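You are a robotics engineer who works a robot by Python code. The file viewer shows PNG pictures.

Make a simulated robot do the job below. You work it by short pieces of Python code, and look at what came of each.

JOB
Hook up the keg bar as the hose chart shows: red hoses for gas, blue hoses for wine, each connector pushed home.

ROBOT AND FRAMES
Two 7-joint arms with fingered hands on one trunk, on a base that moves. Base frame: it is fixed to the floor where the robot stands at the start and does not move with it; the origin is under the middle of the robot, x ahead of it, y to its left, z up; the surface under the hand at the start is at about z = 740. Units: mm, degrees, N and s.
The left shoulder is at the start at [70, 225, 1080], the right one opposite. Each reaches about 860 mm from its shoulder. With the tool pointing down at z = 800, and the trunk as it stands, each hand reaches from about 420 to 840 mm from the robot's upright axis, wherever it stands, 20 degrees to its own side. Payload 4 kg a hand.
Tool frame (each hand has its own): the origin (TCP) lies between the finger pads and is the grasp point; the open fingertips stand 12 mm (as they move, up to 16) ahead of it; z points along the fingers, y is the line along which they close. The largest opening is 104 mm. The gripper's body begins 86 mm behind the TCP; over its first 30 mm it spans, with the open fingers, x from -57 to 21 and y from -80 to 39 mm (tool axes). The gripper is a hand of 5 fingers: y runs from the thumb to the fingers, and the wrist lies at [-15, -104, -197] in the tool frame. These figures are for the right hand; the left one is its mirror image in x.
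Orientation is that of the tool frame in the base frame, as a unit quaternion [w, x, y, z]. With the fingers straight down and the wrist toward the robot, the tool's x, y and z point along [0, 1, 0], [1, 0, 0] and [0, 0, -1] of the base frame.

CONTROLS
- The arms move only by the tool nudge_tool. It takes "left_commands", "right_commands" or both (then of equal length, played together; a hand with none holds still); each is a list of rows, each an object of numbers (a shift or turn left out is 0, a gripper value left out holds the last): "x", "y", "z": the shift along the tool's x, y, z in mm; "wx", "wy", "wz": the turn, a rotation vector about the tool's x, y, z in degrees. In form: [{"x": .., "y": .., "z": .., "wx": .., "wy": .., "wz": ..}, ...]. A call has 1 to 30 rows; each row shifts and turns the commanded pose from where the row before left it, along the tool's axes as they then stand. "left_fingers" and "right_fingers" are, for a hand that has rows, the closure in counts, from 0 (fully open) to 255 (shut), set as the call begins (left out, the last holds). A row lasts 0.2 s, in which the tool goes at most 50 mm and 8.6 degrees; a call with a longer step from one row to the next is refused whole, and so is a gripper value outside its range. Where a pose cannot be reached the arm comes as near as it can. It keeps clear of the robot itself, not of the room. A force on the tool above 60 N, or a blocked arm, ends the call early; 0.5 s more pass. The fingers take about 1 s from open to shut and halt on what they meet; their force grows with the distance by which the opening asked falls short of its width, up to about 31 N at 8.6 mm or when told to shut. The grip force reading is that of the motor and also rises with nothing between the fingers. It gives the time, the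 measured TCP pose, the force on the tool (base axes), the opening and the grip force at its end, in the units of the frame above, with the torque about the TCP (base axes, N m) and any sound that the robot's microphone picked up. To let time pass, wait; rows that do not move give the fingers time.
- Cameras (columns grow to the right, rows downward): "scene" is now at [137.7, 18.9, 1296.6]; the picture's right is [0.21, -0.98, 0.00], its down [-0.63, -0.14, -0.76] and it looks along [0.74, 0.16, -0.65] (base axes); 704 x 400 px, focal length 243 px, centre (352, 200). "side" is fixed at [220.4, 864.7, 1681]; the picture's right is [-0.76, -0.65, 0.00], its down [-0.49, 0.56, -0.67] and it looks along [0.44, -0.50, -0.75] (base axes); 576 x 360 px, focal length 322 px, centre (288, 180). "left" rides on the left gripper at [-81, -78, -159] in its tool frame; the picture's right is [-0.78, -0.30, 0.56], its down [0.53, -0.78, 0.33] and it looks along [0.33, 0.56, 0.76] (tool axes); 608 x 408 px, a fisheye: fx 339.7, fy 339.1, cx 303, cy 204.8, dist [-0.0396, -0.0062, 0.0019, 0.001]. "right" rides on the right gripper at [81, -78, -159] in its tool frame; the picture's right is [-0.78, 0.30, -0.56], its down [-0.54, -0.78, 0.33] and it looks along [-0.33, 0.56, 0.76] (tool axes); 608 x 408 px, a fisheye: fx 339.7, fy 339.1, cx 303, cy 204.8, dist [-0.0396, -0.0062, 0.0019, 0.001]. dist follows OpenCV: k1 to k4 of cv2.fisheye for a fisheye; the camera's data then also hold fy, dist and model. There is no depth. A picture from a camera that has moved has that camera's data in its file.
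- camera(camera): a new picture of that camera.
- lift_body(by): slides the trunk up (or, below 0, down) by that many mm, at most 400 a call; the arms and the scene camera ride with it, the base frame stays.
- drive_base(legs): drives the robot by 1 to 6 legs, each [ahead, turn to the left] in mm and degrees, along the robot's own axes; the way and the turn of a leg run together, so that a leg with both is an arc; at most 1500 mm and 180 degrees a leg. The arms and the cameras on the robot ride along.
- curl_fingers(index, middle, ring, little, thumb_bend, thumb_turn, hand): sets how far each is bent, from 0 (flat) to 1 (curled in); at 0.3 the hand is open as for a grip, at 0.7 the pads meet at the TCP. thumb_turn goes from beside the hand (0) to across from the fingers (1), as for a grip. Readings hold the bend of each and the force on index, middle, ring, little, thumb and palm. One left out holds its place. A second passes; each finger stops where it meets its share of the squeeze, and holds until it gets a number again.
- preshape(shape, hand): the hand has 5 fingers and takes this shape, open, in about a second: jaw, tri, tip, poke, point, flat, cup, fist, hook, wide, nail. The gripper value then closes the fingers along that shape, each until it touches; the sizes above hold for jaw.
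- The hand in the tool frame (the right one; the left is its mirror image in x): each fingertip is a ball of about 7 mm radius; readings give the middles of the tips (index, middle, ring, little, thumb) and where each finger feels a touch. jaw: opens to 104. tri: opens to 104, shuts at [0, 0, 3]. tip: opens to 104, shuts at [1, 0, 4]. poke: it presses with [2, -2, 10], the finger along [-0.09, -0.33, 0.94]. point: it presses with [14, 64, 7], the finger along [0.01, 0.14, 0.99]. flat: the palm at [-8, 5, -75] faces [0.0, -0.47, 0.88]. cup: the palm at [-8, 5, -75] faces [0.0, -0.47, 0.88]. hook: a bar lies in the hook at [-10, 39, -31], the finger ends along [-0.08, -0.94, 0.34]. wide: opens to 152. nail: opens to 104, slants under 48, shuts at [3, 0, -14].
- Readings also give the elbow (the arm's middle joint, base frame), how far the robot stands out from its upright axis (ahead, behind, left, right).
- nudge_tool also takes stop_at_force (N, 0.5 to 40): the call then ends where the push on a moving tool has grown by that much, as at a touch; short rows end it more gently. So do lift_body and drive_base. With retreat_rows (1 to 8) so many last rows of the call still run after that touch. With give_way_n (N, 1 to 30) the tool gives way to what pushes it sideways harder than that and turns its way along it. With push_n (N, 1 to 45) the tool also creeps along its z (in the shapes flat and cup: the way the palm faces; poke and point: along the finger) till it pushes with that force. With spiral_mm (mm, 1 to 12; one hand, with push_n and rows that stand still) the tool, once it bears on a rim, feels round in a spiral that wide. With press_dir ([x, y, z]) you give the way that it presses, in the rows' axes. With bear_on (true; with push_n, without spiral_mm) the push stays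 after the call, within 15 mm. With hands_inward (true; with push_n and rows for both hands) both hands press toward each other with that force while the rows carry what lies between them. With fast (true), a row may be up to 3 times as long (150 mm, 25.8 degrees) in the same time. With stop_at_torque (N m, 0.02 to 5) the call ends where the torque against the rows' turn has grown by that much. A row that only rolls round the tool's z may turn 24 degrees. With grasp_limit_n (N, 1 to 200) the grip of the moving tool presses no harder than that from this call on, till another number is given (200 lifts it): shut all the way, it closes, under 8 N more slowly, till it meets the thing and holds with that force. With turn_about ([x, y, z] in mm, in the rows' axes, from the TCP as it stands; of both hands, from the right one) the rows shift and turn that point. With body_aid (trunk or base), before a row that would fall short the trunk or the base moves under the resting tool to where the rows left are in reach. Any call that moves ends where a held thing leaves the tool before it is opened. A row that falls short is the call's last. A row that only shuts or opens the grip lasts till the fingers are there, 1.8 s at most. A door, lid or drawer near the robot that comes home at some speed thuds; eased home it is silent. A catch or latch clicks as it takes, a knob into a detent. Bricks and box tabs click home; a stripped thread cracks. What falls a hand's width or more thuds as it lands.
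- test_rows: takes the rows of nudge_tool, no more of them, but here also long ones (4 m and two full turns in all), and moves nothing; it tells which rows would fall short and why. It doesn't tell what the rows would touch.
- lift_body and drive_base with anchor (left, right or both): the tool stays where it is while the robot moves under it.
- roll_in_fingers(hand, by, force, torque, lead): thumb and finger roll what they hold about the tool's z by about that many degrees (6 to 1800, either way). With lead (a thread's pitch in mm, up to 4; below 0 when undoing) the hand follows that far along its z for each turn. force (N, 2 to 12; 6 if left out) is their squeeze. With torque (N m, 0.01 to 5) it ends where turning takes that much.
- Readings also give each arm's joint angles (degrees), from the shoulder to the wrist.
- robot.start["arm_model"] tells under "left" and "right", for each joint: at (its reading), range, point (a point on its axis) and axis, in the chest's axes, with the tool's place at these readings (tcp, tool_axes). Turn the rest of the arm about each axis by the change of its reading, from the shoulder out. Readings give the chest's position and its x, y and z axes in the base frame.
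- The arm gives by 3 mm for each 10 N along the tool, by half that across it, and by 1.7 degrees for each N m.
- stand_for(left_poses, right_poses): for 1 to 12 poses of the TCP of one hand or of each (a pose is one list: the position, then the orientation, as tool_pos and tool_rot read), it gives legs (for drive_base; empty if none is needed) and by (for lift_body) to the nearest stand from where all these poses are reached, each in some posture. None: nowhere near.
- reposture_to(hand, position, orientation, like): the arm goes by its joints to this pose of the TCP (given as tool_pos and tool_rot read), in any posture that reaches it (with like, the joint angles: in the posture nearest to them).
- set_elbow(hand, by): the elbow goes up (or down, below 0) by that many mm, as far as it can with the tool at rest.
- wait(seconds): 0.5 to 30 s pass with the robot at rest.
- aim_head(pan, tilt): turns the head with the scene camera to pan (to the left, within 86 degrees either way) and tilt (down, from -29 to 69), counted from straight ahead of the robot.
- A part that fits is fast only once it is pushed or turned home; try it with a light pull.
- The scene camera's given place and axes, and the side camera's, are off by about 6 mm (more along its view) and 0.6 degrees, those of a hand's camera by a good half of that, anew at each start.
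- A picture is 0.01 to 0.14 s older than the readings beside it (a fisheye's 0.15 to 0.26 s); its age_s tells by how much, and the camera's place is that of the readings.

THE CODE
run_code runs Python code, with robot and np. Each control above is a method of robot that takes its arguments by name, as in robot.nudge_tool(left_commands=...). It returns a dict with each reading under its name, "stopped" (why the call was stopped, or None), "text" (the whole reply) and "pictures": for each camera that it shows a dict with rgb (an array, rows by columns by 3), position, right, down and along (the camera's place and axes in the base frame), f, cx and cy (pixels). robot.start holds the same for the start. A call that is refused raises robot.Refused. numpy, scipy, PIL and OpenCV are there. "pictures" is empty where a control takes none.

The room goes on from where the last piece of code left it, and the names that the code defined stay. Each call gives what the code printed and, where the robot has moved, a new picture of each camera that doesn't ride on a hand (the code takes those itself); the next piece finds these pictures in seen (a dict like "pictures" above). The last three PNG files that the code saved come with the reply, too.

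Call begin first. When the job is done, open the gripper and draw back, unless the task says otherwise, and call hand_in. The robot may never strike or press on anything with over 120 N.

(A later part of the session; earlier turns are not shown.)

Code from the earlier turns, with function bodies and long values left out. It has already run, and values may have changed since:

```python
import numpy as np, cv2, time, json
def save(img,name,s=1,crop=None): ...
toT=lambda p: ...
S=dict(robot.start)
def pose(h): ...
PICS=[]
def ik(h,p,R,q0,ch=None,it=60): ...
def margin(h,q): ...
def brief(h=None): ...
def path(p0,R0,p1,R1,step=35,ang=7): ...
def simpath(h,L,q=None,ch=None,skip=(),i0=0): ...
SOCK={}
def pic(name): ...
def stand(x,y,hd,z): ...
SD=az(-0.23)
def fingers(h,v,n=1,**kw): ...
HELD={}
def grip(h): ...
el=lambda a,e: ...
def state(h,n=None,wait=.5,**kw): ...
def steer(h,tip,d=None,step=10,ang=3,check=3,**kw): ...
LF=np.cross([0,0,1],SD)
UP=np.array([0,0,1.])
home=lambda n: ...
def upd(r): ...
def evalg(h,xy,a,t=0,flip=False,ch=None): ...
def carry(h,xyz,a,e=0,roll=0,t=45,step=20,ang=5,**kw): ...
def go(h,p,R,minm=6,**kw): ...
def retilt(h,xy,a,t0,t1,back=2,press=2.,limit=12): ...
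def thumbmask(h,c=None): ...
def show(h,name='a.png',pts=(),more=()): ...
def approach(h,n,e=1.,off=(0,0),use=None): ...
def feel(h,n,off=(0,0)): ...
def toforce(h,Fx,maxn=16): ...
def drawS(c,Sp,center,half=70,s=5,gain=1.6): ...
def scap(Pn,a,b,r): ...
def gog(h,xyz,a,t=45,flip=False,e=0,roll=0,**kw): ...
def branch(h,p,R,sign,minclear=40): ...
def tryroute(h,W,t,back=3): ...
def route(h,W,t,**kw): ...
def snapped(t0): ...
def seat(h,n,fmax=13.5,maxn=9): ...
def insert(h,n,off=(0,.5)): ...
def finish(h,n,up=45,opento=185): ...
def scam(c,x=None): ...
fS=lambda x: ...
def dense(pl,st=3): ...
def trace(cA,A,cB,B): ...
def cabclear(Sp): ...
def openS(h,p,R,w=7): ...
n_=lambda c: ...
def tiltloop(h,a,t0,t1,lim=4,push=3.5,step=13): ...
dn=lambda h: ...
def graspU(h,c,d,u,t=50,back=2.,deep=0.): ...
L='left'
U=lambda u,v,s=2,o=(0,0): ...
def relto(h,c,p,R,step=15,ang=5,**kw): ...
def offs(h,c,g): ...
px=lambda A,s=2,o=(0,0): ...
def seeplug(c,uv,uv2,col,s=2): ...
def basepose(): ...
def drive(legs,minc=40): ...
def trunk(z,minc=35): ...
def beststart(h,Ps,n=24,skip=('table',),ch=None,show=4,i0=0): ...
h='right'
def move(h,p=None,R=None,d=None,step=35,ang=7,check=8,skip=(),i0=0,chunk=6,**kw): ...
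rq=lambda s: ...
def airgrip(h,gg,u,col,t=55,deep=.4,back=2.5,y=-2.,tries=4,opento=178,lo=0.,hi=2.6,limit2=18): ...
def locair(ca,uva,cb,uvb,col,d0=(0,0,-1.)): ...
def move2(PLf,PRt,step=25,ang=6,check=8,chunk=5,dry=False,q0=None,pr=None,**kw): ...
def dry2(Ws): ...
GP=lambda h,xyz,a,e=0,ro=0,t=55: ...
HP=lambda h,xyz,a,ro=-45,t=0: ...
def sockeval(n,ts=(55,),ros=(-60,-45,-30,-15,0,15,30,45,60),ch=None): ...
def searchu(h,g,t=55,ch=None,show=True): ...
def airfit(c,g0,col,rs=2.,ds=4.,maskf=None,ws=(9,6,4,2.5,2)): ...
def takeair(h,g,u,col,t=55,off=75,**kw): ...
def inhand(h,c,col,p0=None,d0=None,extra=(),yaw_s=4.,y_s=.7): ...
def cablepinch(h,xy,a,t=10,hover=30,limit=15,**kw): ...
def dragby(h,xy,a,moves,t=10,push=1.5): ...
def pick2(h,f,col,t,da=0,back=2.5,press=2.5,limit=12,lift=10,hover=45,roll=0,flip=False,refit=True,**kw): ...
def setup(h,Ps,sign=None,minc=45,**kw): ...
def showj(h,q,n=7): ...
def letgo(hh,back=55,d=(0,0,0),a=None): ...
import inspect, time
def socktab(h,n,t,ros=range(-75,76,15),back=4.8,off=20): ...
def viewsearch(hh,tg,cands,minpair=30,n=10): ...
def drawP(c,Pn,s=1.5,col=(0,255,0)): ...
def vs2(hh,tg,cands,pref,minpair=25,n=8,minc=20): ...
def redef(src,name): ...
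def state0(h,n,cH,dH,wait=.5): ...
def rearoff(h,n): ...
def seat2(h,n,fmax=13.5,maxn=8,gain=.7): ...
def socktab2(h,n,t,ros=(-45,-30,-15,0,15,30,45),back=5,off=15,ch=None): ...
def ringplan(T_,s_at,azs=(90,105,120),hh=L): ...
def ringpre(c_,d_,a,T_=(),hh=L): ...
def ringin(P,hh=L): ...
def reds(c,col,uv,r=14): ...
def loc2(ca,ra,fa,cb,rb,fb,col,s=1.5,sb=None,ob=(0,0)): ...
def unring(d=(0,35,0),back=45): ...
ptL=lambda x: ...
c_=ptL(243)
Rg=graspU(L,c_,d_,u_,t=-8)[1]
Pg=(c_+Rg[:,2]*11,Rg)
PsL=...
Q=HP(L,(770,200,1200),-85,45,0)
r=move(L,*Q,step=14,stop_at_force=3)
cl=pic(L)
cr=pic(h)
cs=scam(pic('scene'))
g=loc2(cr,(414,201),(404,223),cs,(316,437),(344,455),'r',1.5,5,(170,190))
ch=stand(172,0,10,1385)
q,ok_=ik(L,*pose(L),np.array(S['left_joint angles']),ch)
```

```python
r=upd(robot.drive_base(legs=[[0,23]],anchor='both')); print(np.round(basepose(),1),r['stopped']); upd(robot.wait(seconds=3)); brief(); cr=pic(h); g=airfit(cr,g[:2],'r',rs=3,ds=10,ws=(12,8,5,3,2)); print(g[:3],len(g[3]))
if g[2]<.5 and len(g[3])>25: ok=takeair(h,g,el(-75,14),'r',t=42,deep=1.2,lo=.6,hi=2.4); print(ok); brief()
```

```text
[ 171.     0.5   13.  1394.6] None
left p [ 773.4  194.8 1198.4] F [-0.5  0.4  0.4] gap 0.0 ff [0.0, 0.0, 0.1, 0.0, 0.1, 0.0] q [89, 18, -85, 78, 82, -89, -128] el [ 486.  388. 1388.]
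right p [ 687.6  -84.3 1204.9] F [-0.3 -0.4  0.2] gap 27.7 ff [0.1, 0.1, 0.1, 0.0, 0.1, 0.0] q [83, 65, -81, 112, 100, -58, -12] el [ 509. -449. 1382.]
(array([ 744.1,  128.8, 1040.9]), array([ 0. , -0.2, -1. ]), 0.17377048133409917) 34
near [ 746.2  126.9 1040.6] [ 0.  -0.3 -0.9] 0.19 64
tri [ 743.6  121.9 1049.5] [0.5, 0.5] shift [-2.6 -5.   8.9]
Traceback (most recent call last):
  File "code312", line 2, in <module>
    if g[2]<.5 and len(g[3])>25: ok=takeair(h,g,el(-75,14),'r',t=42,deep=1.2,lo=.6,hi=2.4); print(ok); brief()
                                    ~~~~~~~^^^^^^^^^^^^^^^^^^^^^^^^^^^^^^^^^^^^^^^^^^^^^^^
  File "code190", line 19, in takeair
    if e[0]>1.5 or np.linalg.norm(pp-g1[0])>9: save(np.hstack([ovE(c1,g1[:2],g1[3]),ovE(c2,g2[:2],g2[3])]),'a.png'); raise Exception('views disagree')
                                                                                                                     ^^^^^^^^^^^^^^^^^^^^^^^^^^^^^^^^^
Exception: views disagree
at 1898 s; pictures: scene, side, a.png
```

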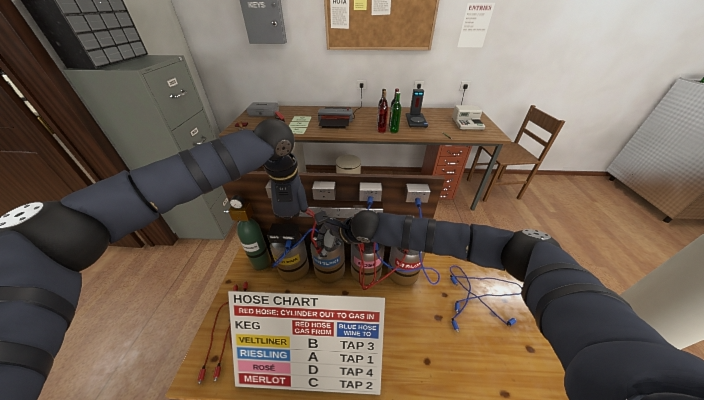

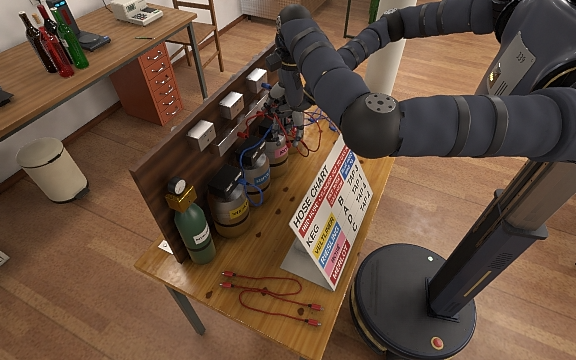

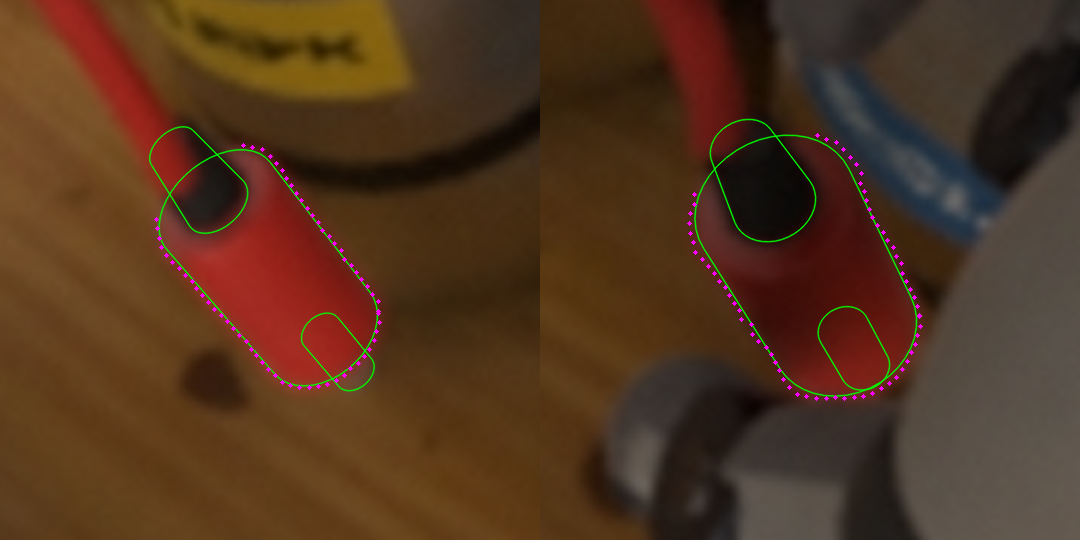

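```python
redef(inspect.getsource(takeair).replace("np.linalg.norm(pp-g1[0])>9","np.linalg.norm(pp-g1[0])>14"),'takeair')
ok=airgrip(h,(np.array([744.2,123,1047.5]),el(-88,-72)),el(-75,14),'r',t=42,deep=1.2,lo=.6,hi=2.4); print(ok); brief()
```

```text
0.22 70 {'t': 40.3, 'yaw': -0.6, 'ahead': -4.4, 'deep': 4.2, 'y': -6.4}
   0.21 66 {'t': 40.2, 'yaw': -0.8, 'ahead': 3.3, 'deep': 2.2, 'y': -2.7}
   0.22 67 {'t': 39.7, 'yaw': -1.2, 'ahead': 2.5, 'deep': 1.3, 'y': -2.2}
inhand n 30 rms 0.24 b 0.36 t 42.5 yaw 1.6 ahead 5.4 deep 0.5 az -82.9 el -72.5 gap 12.5
right t 1905.2 gap 12.5 [10.8, 0.0, 0.0, 0.0, 10.9, 0.1] tips [[1.6, 12.0, 4.4], [-9.3, -2.1, -59.3], [0.8, -13.8, 3.0]] touch [[0.8, 8.1, 2.8], None, None, None, [2.5, -7.7, 2.9]]
   0.24 67 {'t': 40.0, 'yaw': -0.8, 'ahead': 2.5, 'deep': 1.4, 'y': -1.9}
inhand n 29 rms 0.20 b 0.30 t 41.3 yaw 1.2 ahead 5.7 deep 0.1 az -83.6 el -71.3 gap 10.8
right t 1911.3 gap 10.8 [11.3, 0.1, 0.0, 0.1, 11.3, 0.1] tips [[-0.1, 11.1, 4.4], [-8.5, -1.6, -59.1], [1.3, -14.6, 3.1]] touch [[0.1, 6.6, 2.4], None, None, None, [1.3, -8.6, 2.8]]
   0.2 67 {'t': 39.9, 'yaw': -0.7, 'ahead': 2.5, 'deep': 1.5, 'y': -1.8}
inhand n 30 rms 0.22 b 0.46 t 40.8 yaw 0.6 ahead 5.4 deep 0.5 az -85.2 el -70.7 gap 10.4
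right t 1917.7 gap 10.4 [11.6, 0.1, 0.1, 0.0, 11.5, 0.0] tips [[1.3, 9.7, 4.5], [-7.6, -2.8, -59.4], [0.4, -15.6, 2.9]] touch [[1.4, 6.5, 3.3], None, None, None, [0.9, -9.7, 3.2]]
   0.23 67 {'t': 39.8, 'yaw': -1.2, 'ahead': 2.8, 'deep': 1.3, 'y': -2.7}
   0.38 67 {'t': 40.5, 'yaw': -1.0, 'ahead': 2.3, 'deep': 2.6, 'y': -1.6}
   0.3 66 {'t': 40.4, 'yaw': -0.7, 'ahead': 2.3, 'deep': 2.6, 'y': -1.7}
   0.16 67 {'t': 40.3, 'yaw': -0.7, 'ahead': 2.8, 'deep': 1.2, 'y': -2.7}
   0.23 67 {'t': 40.0, 'yaw': -0.8, 'ahead': 3.0, 'deep': 1.6, 'y': -1.7}
inhand n 28 rms 0.48 b 0.23 t 40.4 yaw 2.1 ahead 8.0 deep -0.1 az -80.5 el -70.5 gap 8.0
right t 1928.3 gap 8.0 [11.4, 0.1, 0.0, 0.0, 11.3, 0.0] tips [[4.7, 9.6, 4.5], [-9.3, -2.8, -58.8], [1.4, -14.8, 2.6]] touch [[3.4, 5.7, 4.3], None, None, None, [1.6, -10.5, 4.7]]
False
left p [ 773.6  194.7 1198.4] F [-0.1 -0.1 -0.5] gap 0.0 ff [0.1, 0.0, 0.0, 0.0, 0.0, 0.0] q [90, 18, -85, 78, 82, -90, -128] el [ 485.  387. 1388.]
right p [ 744.9  126.7 1053.2] F [-0.1 -0.5 -0.4] gap 8.0 ff [11.4, 0.1, 0.0, 0.0, 11.3, 0.0] q [64, 32, -83, 93, 45, -46, 81] el [ 581. -295. 1262.]
at 1928 s; pictures: scene, side, a.png
```

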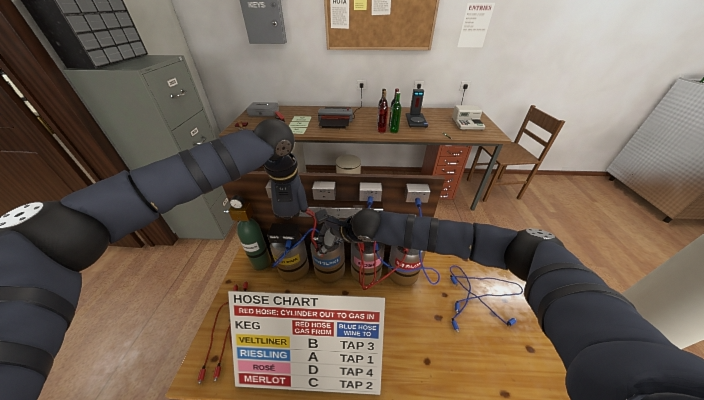

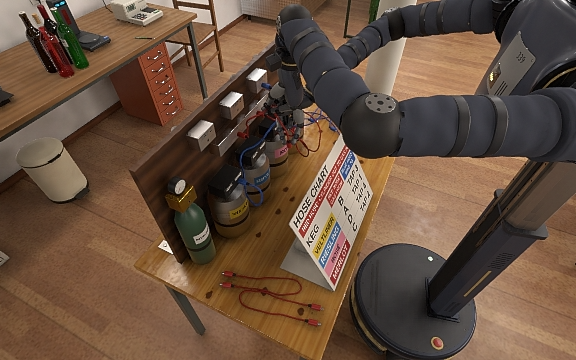

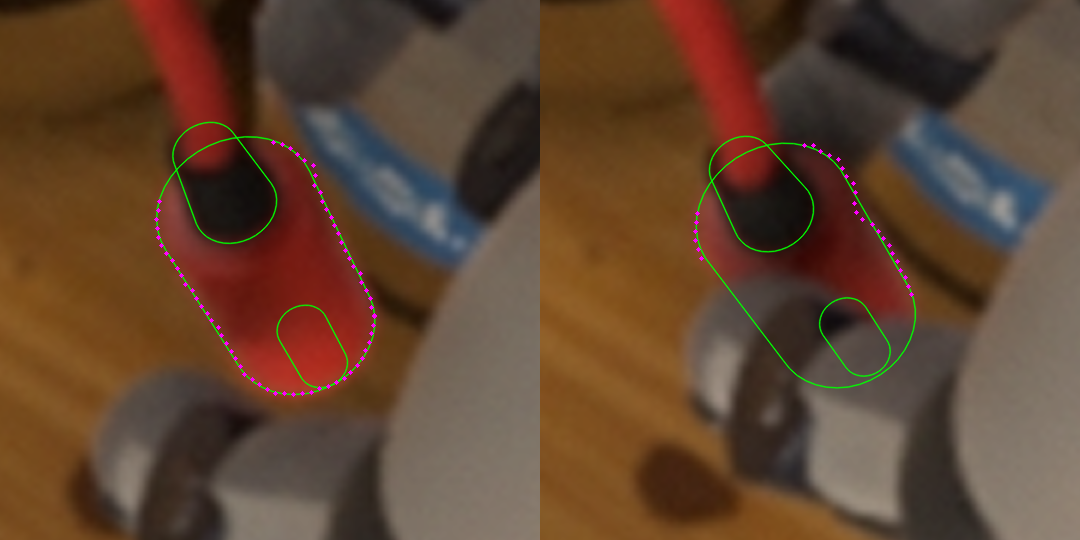

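```python
gg=(HELD[h]['p'].copy(),HELD[h]['dw'].copy()); fingers(h,178,5); upd(robot.wait(seconds=1.5))
ok=airgrip(h,gg,el(-75,14),'r',t=42,deep=2.3,back=1.,lo=.5,hi=2.4,tries=3,limit2=15); print(ok); brief()
```

```text
0.26 65 {'t': 39.8, 'yaw': -1.0, 'ahead': 5.8, 'deep': 0.3, 'y': -0.1}
   0.29 67 {'t': 39.7, 'yaw': -1.2, 'ahead': 2.7, 'deep': 2.2, 'y': -1.8}
inhand n 32 rms 0.29 b 0.33 t 40.3 yaw 0.6 ahead 4.3 deep 2.2 az -85.0 el -70.2 gap 9.8
right t 1937.2 gap 9.8 [10.8, 0.0, 0.1, 0.1, 10.9, 0.0] tips [[2.3, 10.3, 3.4], [-9.0, -1.4, -59.1], [-0.1, -15.0, 2.9]] touch [[0.4, 5.3, 3.7], None, None, None, [0.9, -10.0, 2.8]]
True
left p [ 773.6  194.7 1198.5] F [-0.3 -0.1  0.2] gap 0.0 ff [0.0, 0.0, 0.0, 0.0, 0.0, 0.0] q [90, 18, -85, 78, 82, -90, -128] el [ 485.  387. 1388.]
right p [ 746.2  127.7 1049.3] F [ 1.  -0.8  0.3] gap 8.8 ff [15.1, 0.0, 0.0, 0.0, 13.6, 0.1] q [64, 32, -83, 93, 45, -46, 81] el [ 582. -295. 1259.]
at 1938 s; pictures: scene, side, a.png
```

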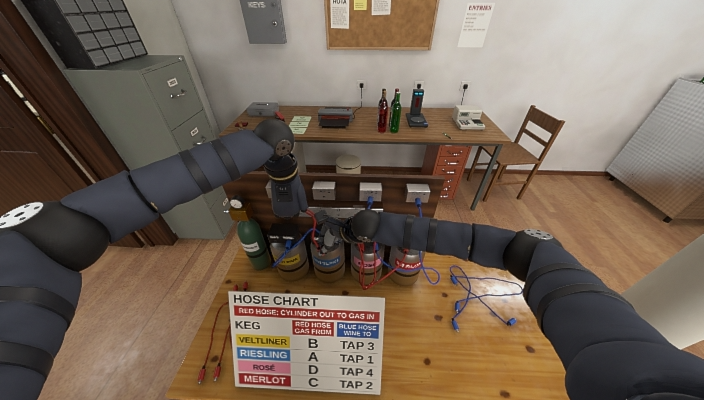

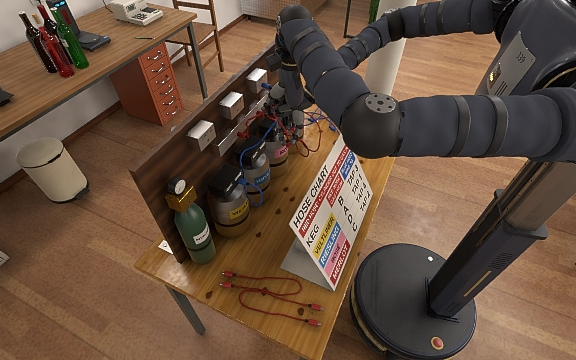

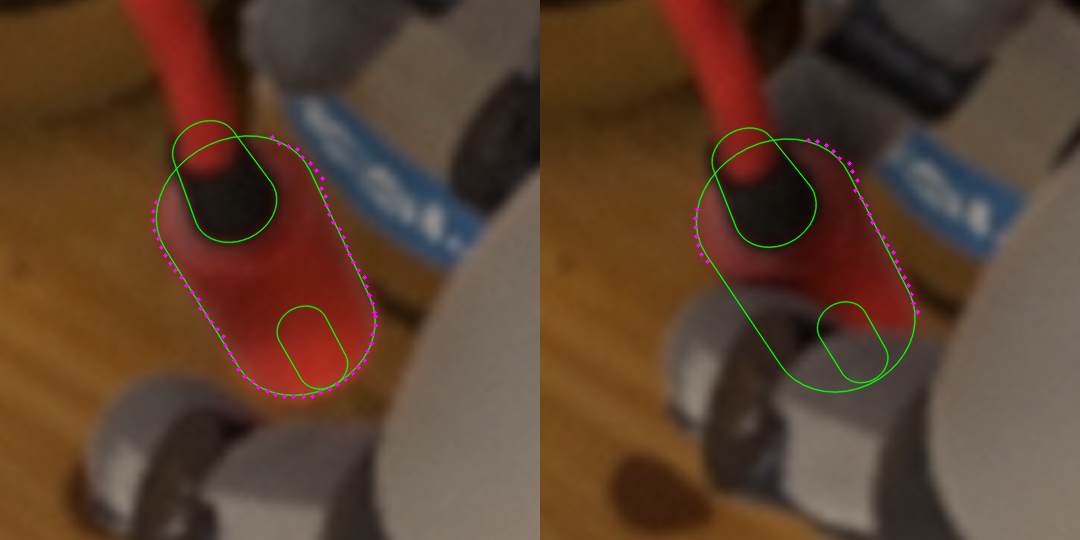

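```python
RL=pose(L)[1]
Ws=[((np.array([765,215,1170.]),RL),GP(h,(765,140,1030),-20,-45,-10,40)),((np.array([755,240,1115.]),RL),GP(h,(785,152,1000),0,-15,10,40)),((np.array([755,250,1085.]),RL),GP(h,(803,154,972),0,0,16,40))]
dry2(Ws+[((np.array([760,250,1080.]),RL),GP(h,(833,154,961),0,1,16,40))])
```

```text
True (55.0, 'plugs', 7, 'right') pair 26 {'left': 25, 'right': 48} {'left': [87, 22, -86, 81, 80, -87, -129], 'right': [75, 25, -98, 78, 81, -29, 6]} dist 154
True (52.7, 'plugs', 7, 'right') pair 25 {'left': 28, 'right': 37} {'left': [82, 26, -88, 83, 77, -82, -130], 'right': [80, 14, -108, 72, 70, -34, -18]} dist 144
True (35.4, 'chart', 18, 'right') pair 16 {'left': 34, 'right': 32} {'left': [79, 26, -90, 82, 75, -79, -131], 'right': [77, 9, -113, 71, 41, -37, 0]} dist 152
True (18.5, 'heads', 10, 'right') pair 19 {'left': 36, 'right': 30} {'left': [79, 26, -90, 81, 75, -79, -132], 'right': [75, 7, -114, 61, 45, -32, -6]} dist 165
at 1938 s; pictures: none, as the robot has not moved
```

```python
Ws[1]=((np.array([758,246,1115.]),RL),Ws[1][1]); Ws[2]=((np.array([758,258,1085.]),RL),Ws[2][1])
for a_,b_ in Ws: move2(a_,b_,step=20); H=state(h,wait=0)
H=state(h,'G2'); show(h,pts=[SOCK['G2']]); save(H['cam'],'b.png',1.5)
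```

```text
L [ 764.  214. 1171.] [87, 21, -86, 81, 80, -88, -129] 0.0 R [ 764.  138. 1036.] [75, 26, -97, 78, 80, -30, 6] 8.6
inhand n 29 rms 0.18 b 0.28 t 41.3 yaw 0.4 ahead 3.4 deep 3.1 az -19.4 el -46.7 gap 8.6
L [ 759.  246. 1115.] [82, 26, -87, 82, 77, -83, -131] 0.0 R [ 779.  154. 1002.] [80, 14, -108, 72, 70, -35, -19] 8.5
inhand n 27 rms 0.22 b 0.37 t 42.5 yaw 1.7 ahead 3.1 deep 3.4 az 1.2 el -18.1 gap 8.5
L [ 757.  258. 1083.] [79, 27, -88, 81, 75, -80, -132] 0.0 R [798. 154. 976.] [76, 10, -111, 72, 40, -38, -1] 7.6
inhand n 26 rms 0.26 b 0.33 t 44.1 yaw 8.0 ahead 1.2 deep 3.3 az 6.4 el -5.9 gap 7.6
inhand n 26 rms 0.18 b 0.27 t 42.3 yaw 7.2 ahead 1.7 deep 4.6 az 6.2 el -4.0 gap 7.4
   tip-sock: along -20.9 left 1.2 up 18.0 reloc [ 0.  -1.5  0.8] ['W2', 'OUT'] F [0.7 0.4 2.1] ff 15.4
at 1945 s; pictures: scene, side, a.png, b.png
```

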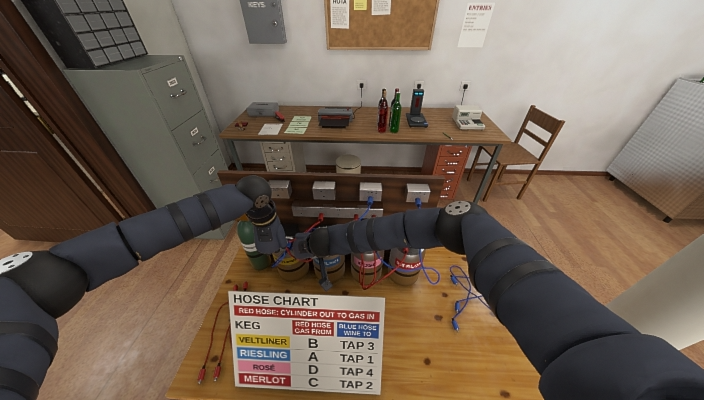

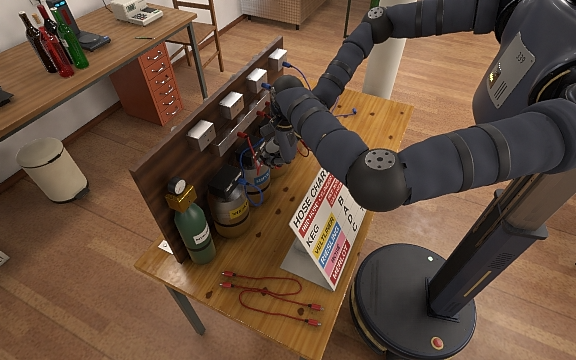

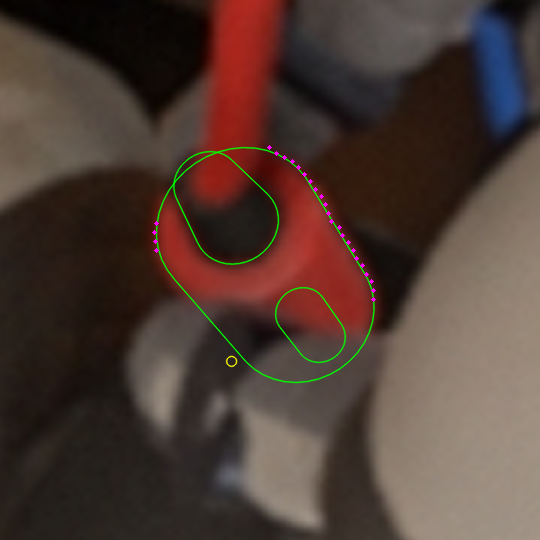

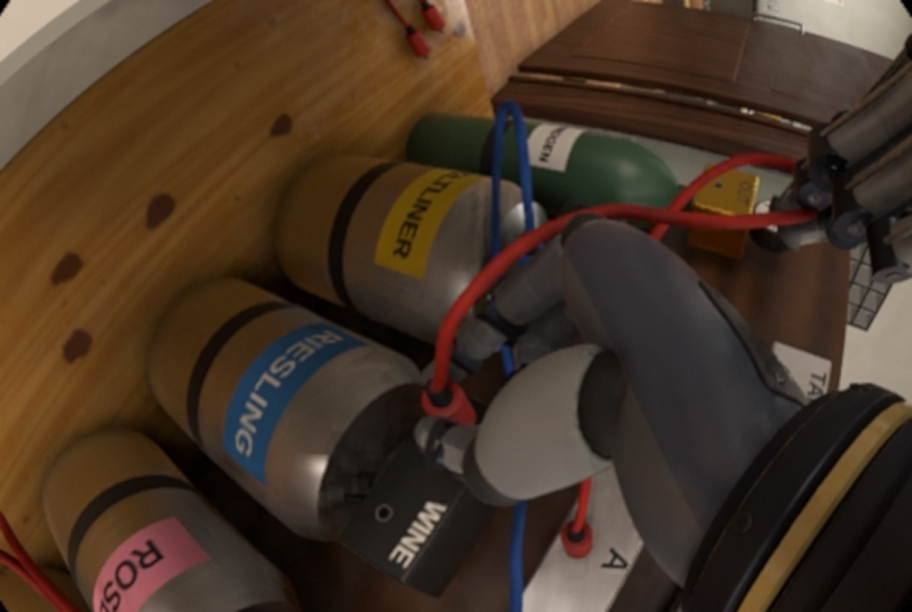

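```python
move(L,d=(-10,-5,-25),step=30,check=None); H=state(h,'G2',wait=0)
if S[h+'_finger_gap']>4:
    steer(h,SOCK['G2']-5*SD+LF*.8-UP*.3,el(-.23,1),step=14,ang=4); H=state(h,'G2'); show(h,pts=[SOCK['G2']]); grip(h)
```

```text
inhand n 27 rms 0.13 b 0.35 t 42.0 yaw 9.5 ahead 1.6 deep 4.7 az 8.6 el -4.3 gap 6.6
   tip-sock: along -20.9 left 1.3 up 17.1 reloc [ 0.5 -1.7  1. ] ['W2'] F [-0.3 -0.6  0.4] ff 9.7
Traceback (most recent call last):
  File "code317", line 3, in <module>
    steer(h,SOCK['G2']-5*SD+LF*.8-UP*.3,el(-.23,1),step=14,ang=4); H=state(h,'G2'); show(h,pts=[SOCK['G2']]); grip(h)
    ~~~~~^^^^^^^^^^^^^^^^^^^^^^^^^^^^^^^^^^^^^^^^^^^^^^^^^^^^^^^^
  File "code40", line 17, in steer
    if s['clear'][0]<check or not s['ok']: raise Exception('clearance %s'%s)
                                           ^^^^^^^^^^^^^^^^^^^^^^^^^^^^^^^^^
Exception: clearance {'ok': True, 'clear': (1.1, 'chart', 18), 'self': 140, 'pair': 7, 'margin': 29, 'q': array([  70.9,    5.5, -109.4,   64.1,   27.7,  -43.5,    9.8])}
at 1946 s; pictures: scene, side
```

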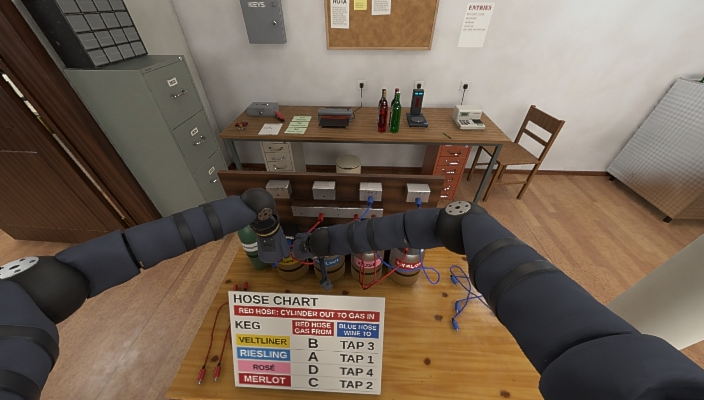

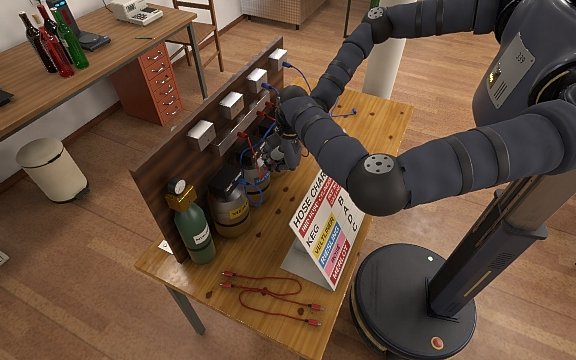

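```python
move2((np.array([758,246,1115.]),RL),GP(h,(785,152,1005),0,-15,10,40),step=20)
move2((np.array([770,200,1195.]),RL),GP(h,(752,132,1050),-45,-60,-15,40),step=20)
fingers(h,150,5); p_,R_=pose(h); move(h,p_-R_[:,2]*25+el(-75,14)*55,step=20); upd(robot.wait(seconds=5)); cr=pic(h); cs=scam(pic('scene')); save(cr,'a.png',1.5); save(cs,'c.png',6,crop=(260,180,400,290))
```

```text
L [ 758.  245. 1114.] [82, 26, -88, 83, 77, -82, -131] 0.0 R [ 781.  150. 1009.] [81, 14, -109, 73, 70, -34, -18] 6.6
L [ 771.  201. 1195.] [88, 19, -84, 79, 80, -90, -128] 0.0 R [ 751.  135. 1056.] [64, 31, -85, 91, 44, -38, 60] 7.2
at 1960 s; pictures: scene, side, a.png, c.png
```

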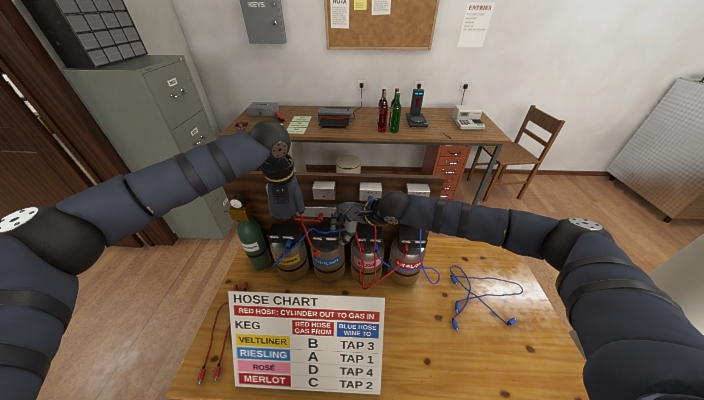

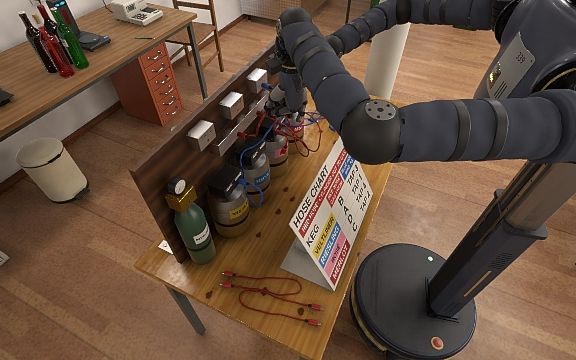

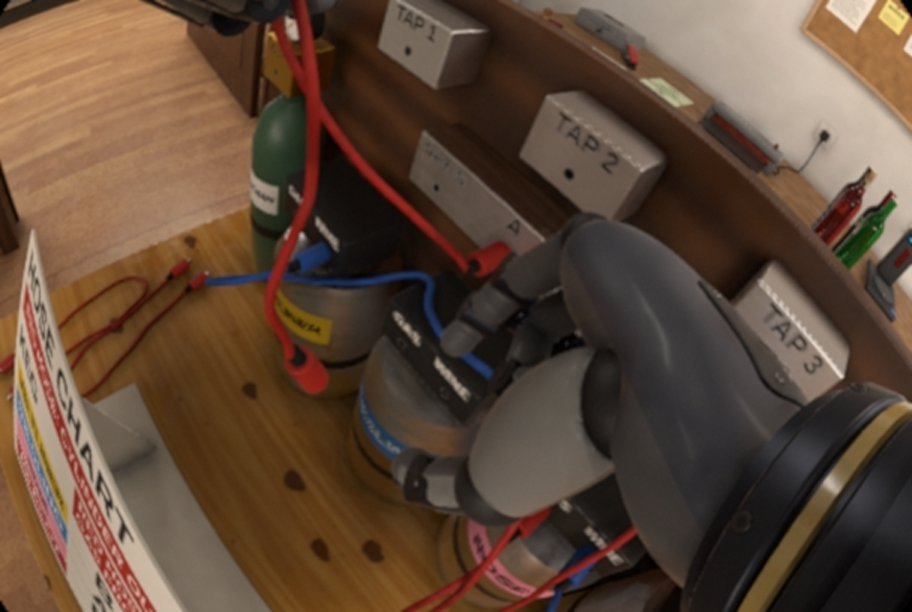

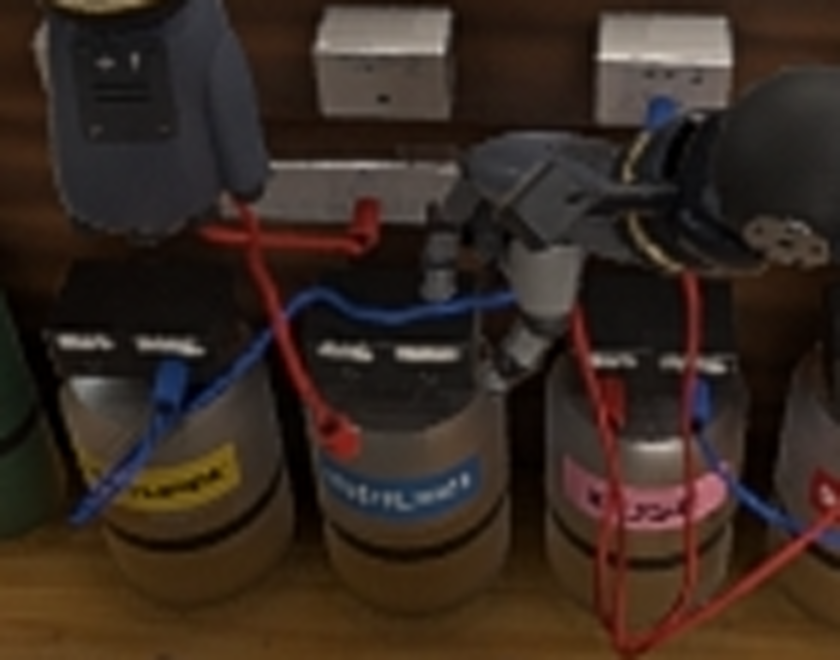

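```python
g=loc2(cr,(299,362),(314,382),cs,(335,432),(346,444),'r',1.5,6,(260,180))
if g[2]<.5:
    ok=takeair(h,g,el(-65,20),'r',t=40,deep=1.2,back=1.,lo=.1,hi=1.5,limit2=15,off=55); print(ok); brief()
    Ws=[((np.array([745,220,1160.]),RL),GP(h,(765,145,1025),-15,-40,-5,40)),((np.array([715,250,1085.]),RL),GP(h,(785,152,1000),0,-15,12,40)),((np.array([705,255,1050.]),RL),GP(h,(803,154,972),0,0,20,40))]
    dry2(Ws+[((np.array([715,255,1045.]),RL),GP(h,(833,154,961),0,1,20,40))])
```

```text
tri [ 753.6  140.2 1023.3] [ 0.4 -0.1 -0.9] fit [ 755.   142.6 1024.9] az -24 el -68 0.18 48
near [ 752.3  143.1 1024.4] [ 0.3 -0.2 -0.9] 0.2 63
tri [ 749.6  138.2 1032. ] [0.2, 0.2] shift [-2.7 -4.9  7.6]
   0.23 66 {'t': 41.6, 'yaw': 1.7, 'ahead': -3.0, 'deep': 3.6, 'y': -2.5}
   0.26 65 {'t': 41.1, 'yaw': 1.5, 'ahead': -0.2, 'deep': 2.0, 'y': -2.3}
   0.21 66 {'t': 41.7, 'yaw': 1.8, 'ahead': 0.8, 'deep': 2.2, 'y': -1.9}
   0.24 66 {'t': 41.7, 'yaw': 1.6, 'ahead': 0.7, 'deep': 2.1, 'y': -1.8}
   0.17 65 {'t': 41.3, 'yaw': 1.6, 'ahead': 2.1, 'deep': 1.0, 'y': -1.5}
inhand n 32 rms 0.20 b 0.44 t 41.5 yaw 2.0 ahead 2.6 deep 1.6 az -18.9 el -68.4 gap 10.5
right t 1973.9 gap 10.5 [11.8, 0.1, 0.1, 0.1, 12.0, 0.0] tips [[0.7, 10.1, 4.4], [-7.6, -1.5, -58.9], [-0.2, -15.1, 3.2]] touch [[-0.6, 5.9, 3.3], None, None, None, [0.3, -10.4, 2.9]]
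   0.22 65 {'t': 41.3, 'yaw': 1.9, 'ahead': 2.0, 'deep': 1.1, 'y': -1.3}
inhand n 33 rms 0.21 b 0.37 t 41.8 yaw 0.6 ahead 3.7 deep 1.4 az -21.1 el -69.6 gap 9.4
right t 1980.2 gap 9.4 [10.6, 0.0, 0.1, 0.0, 10.8, 0.0] tips [[1.0, 10.2, 4.6], [-9.1, -3.4, -57.6], [1.3, -15.0, 3.1]] touch [[0.1, 5.8, 2.7], None, None, None, [0.7, -10.5, 3.5]]
True
left p [ 770.4  200.9 1195.3] F [-0.3  0.2 -0.6] gap 0.0 ff [0.0, 0.0, 0.1, 0.0, 0.0, 0.0] q [88, 19, -84, 79, 81, -90, -128] el [ 478.  395. 1380.]
right p [ 751.   137.9 1034.5] F [ 0.1 -0.9  0.1] gap 9.4 ff [14.4, 0.0, 0.0, 0.1, 13.9, 0.1] q [55, 32, -78, 88, 45, -24, 57] el [ 559. -306. 1221.]
True (53.4, 'plugs', 7, 'right') pair 52 {'left': 25, 'right': 45} {'left': [85, 24, -85, 87, 79, -88, -126], 'right': [78, 22, -102, 74, 89, -31, -7]} dist 151
True (54.6, 'plugs', 7, 'right') pair 47 {'left': 28, 'right': 35} {'left': [78, 31, -89, 93, 73, -81, -125], 'right': [82, 12, -112, 71, 73, -34, -19]} dist 143
True (37.8, 'chart', 3, 'left') pair 35 {'left': 35, 'right': 29} {'left': [75, 32, -91, 93, 70, -77, -125], 'right': [80, 6, -118, 69, 46, -38, -1]} dist 156
True (18.6, 'heads', 10, 'right') pair 40 {'left': 38, 'right': 26} {'left': [75, 31, -91, 90, 70, -77, -126], 'right': [78, 3, -119, 59, 50, -33, -7]} dist 171
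at 1981 s; pictures: scene, side, a.png
```

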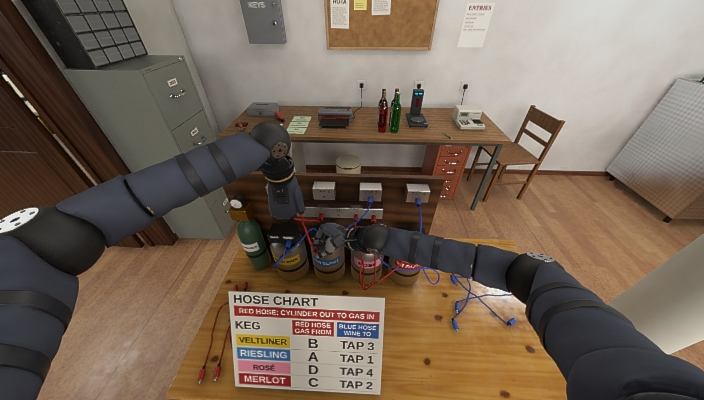

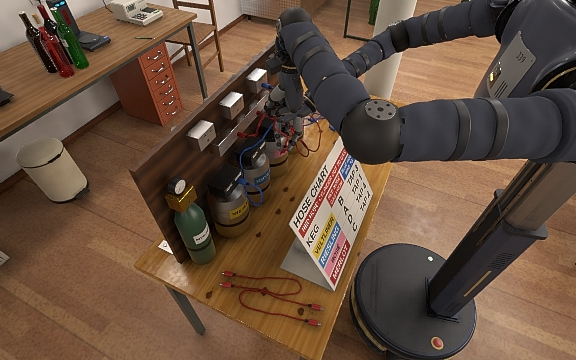

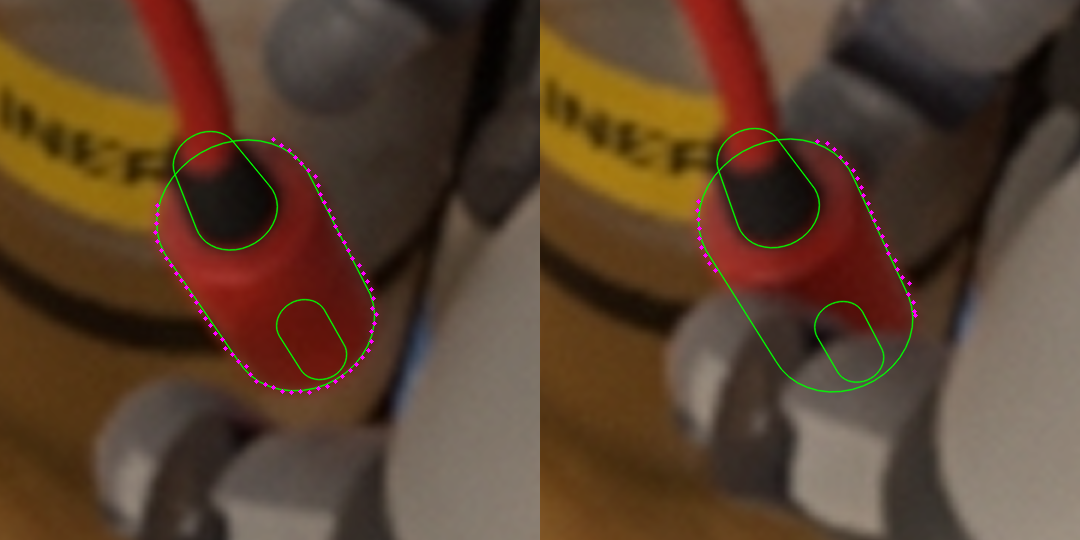

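```python
for a_,b_ in Ws: move2(a_,b_,step=22); H=state(h,wait=0)
H=state(h,'G2'); show(h,pts=[SOCK['G2']]); save(H['cam'],'b.png',1.5)
```

```text
L [ 745.  220. 1161.] [85, 24, -85, 87, 79, -88, -126] 0.0 R [ 764.  147. 1029.] [77, 22, -100, 74, 88, -32, -8] 7.2
inhand n 0 rms 9.00 b 0.00 t 41.8 yaw 0.0 ahead 2.4 deep 0.3 az -14.7 el -42.4 gap 7.2
L [ 716.  250. 1085.] [78, 31, -89, 93, 73, -81, -125] 0.0 R [ 782.  154. 1004.] [82, 13, -111, 72, 72, -35, -18] 0.0
inhand n 14 rms 0.63 b 0.02 t 53.7 yaw -4.8 ahead -13.0 deep -0.1 az -8.4 el -26.8 gap 0.0
left p [ 703.6  255.  1049.9] F [ 1.1 -0.5 -1.5] gap 0.0 ff [0.0, 0.0, 0.0, 0.0, 0.0, 0.0] q [74, 32, -90, 94, 70, -78, -125] el [ 426.  455. 1306.]
right p [793.9 154.8 975.9] F [-3.7  0.9  2.3] gap 0.0 ff [0.0, 0.0, 0.0, 0.0, 0.0, 0.0] q [79, 7, -116, 69, 46, -39, -3] el [ 612. -153. 1311.]
Traceback (most recent call last):
  File "code320", line 1, in <module>
    for a_,b_ in Ws: move2(a_,b_,step=22); H=state(h,wait=0)
                     ~~~~~^^^^^^^^^^^^^^^
  File "code180", line 22, in move2
    if max(np.linalg.norm(S[k+'_force']) for k in T)>3.5: brief(); raise Exception('pull')
                                                                   ^^^^^^^^^^^^^^^^^^^^^^^
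Exception: pull
at 1988 s; pictures: scene, side
```

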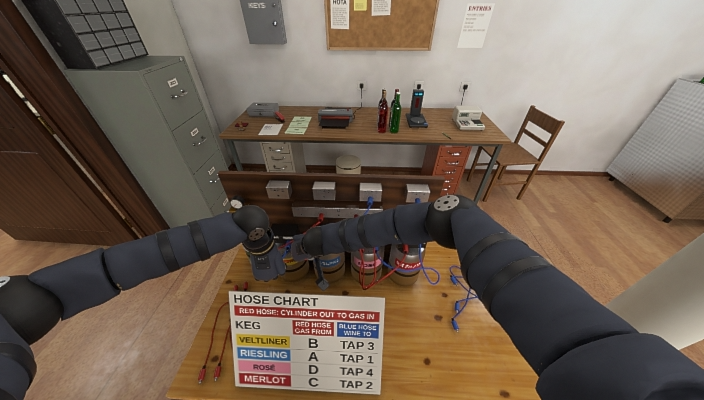

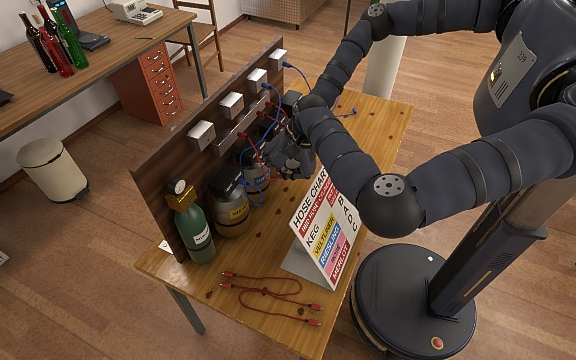

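```python
n0=len(PICS); cr=pic(h); save(cr,'a.png',1.5); save(np.hstack([PICS[n0-2]['rgb'],PICS[n0-1]['rgb']]),'b.png',1); save(pic(L),'c.png',1.5)
move(h,d=(-8,3,8),check=None); brief()
```

```text
left p [ 703.9  255.4 1049.6] F [0.9 0.5 0.1] gap 0.0 ff [0.0, 0.0, 0.0, 0.1, 0.0, 0.1] q [74, 32, -90, 94, 70, -78, -125] el [ 426.  455. 1306.]
right p [787.7 156.8 982.3] F [ 0.2 -0.3  0.4] gap 0.0 ff [0.0, 0.0, 0.0, 0.0, 0.0, 0.0] q [80, 7, -115, 72, 46, -40, -2] el [ 609. -154. 1317.]
at 1989 s; pictures: scene, side, a.png, b.png, c.png
```

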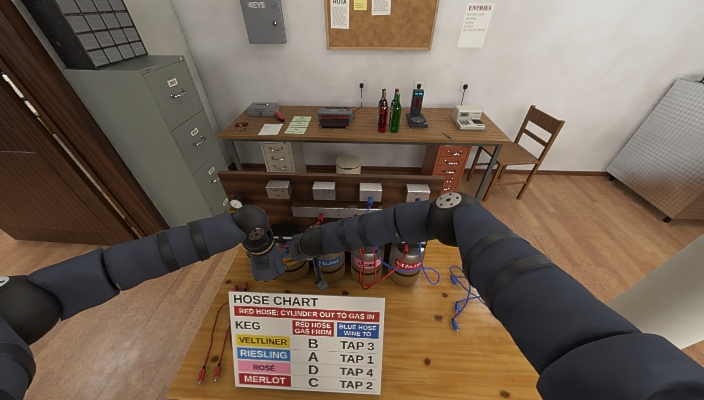

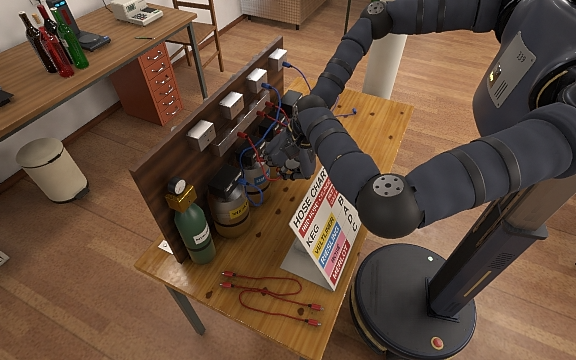

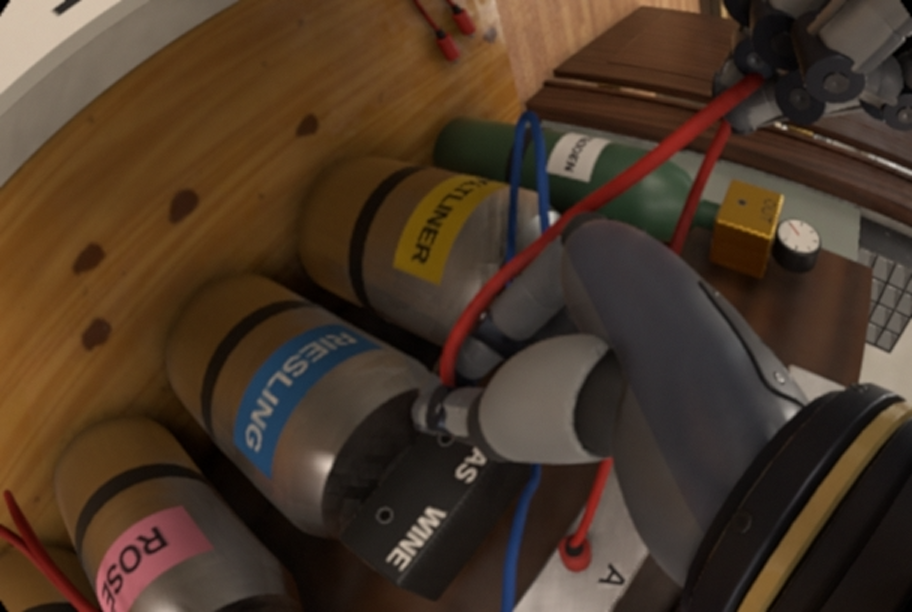

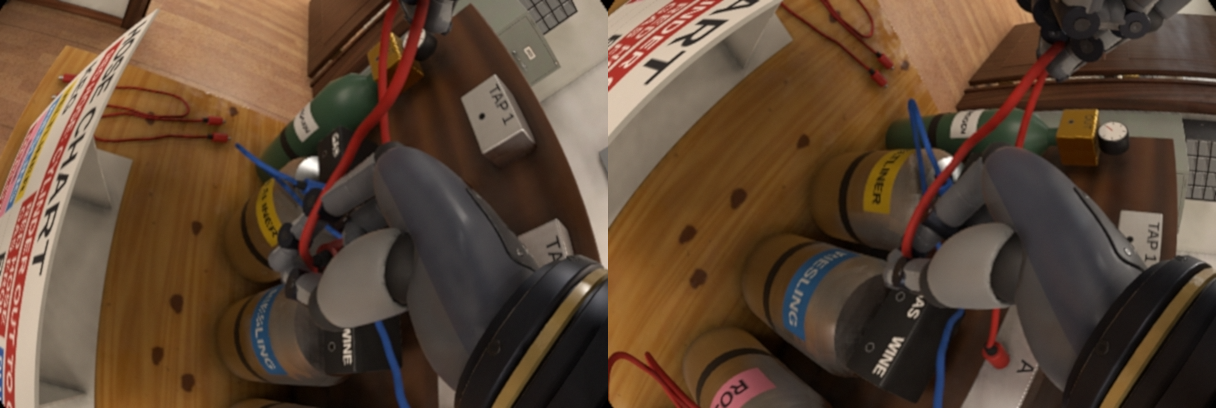

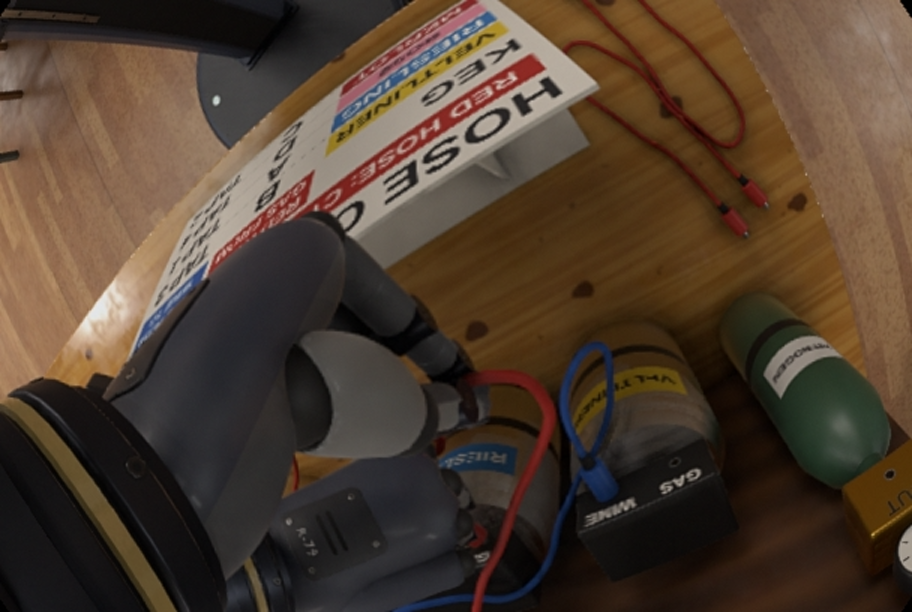

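```python
move2((np.array([745,225,1120.]),RL),GP(h,(770,155,1020),-10,-35,0,40),step=20)
move2((np.array([770,200,1195.]),RL),GP(h,(752,140,1075),-45,-60,-15,40),step=20)
fingers(h,130,5); p_,R_=pose(h); r=move(h,p_-R_[:,2]*20+el(-75,14)*60,step=15,stop_at_force=3); upd(robot.wait(seconds=5)); cr=pic(h); cs=scam(pic('scene')); save(cr,'a.png',1.5); save(cs,'c.png',6,crop=(260,180,400,290))
```

```text
L [ 745.  224. 1120.] [81, 25, -86, 86, 75, -85, -127] 0.0 R [ 767.  156. 1025.] [78, 18, -100, 70, 89, -36, -18] 0.0
L [ 770.  200. 1195.] [88, 19, -83, 79, 81, -90, -128] 0.0 R [ 751.  140. 1082.] [72, 32, -90, 93, 47, -38, 65] 0.0
at 2006 s; pictures: scene, side, a.png, c.png
```

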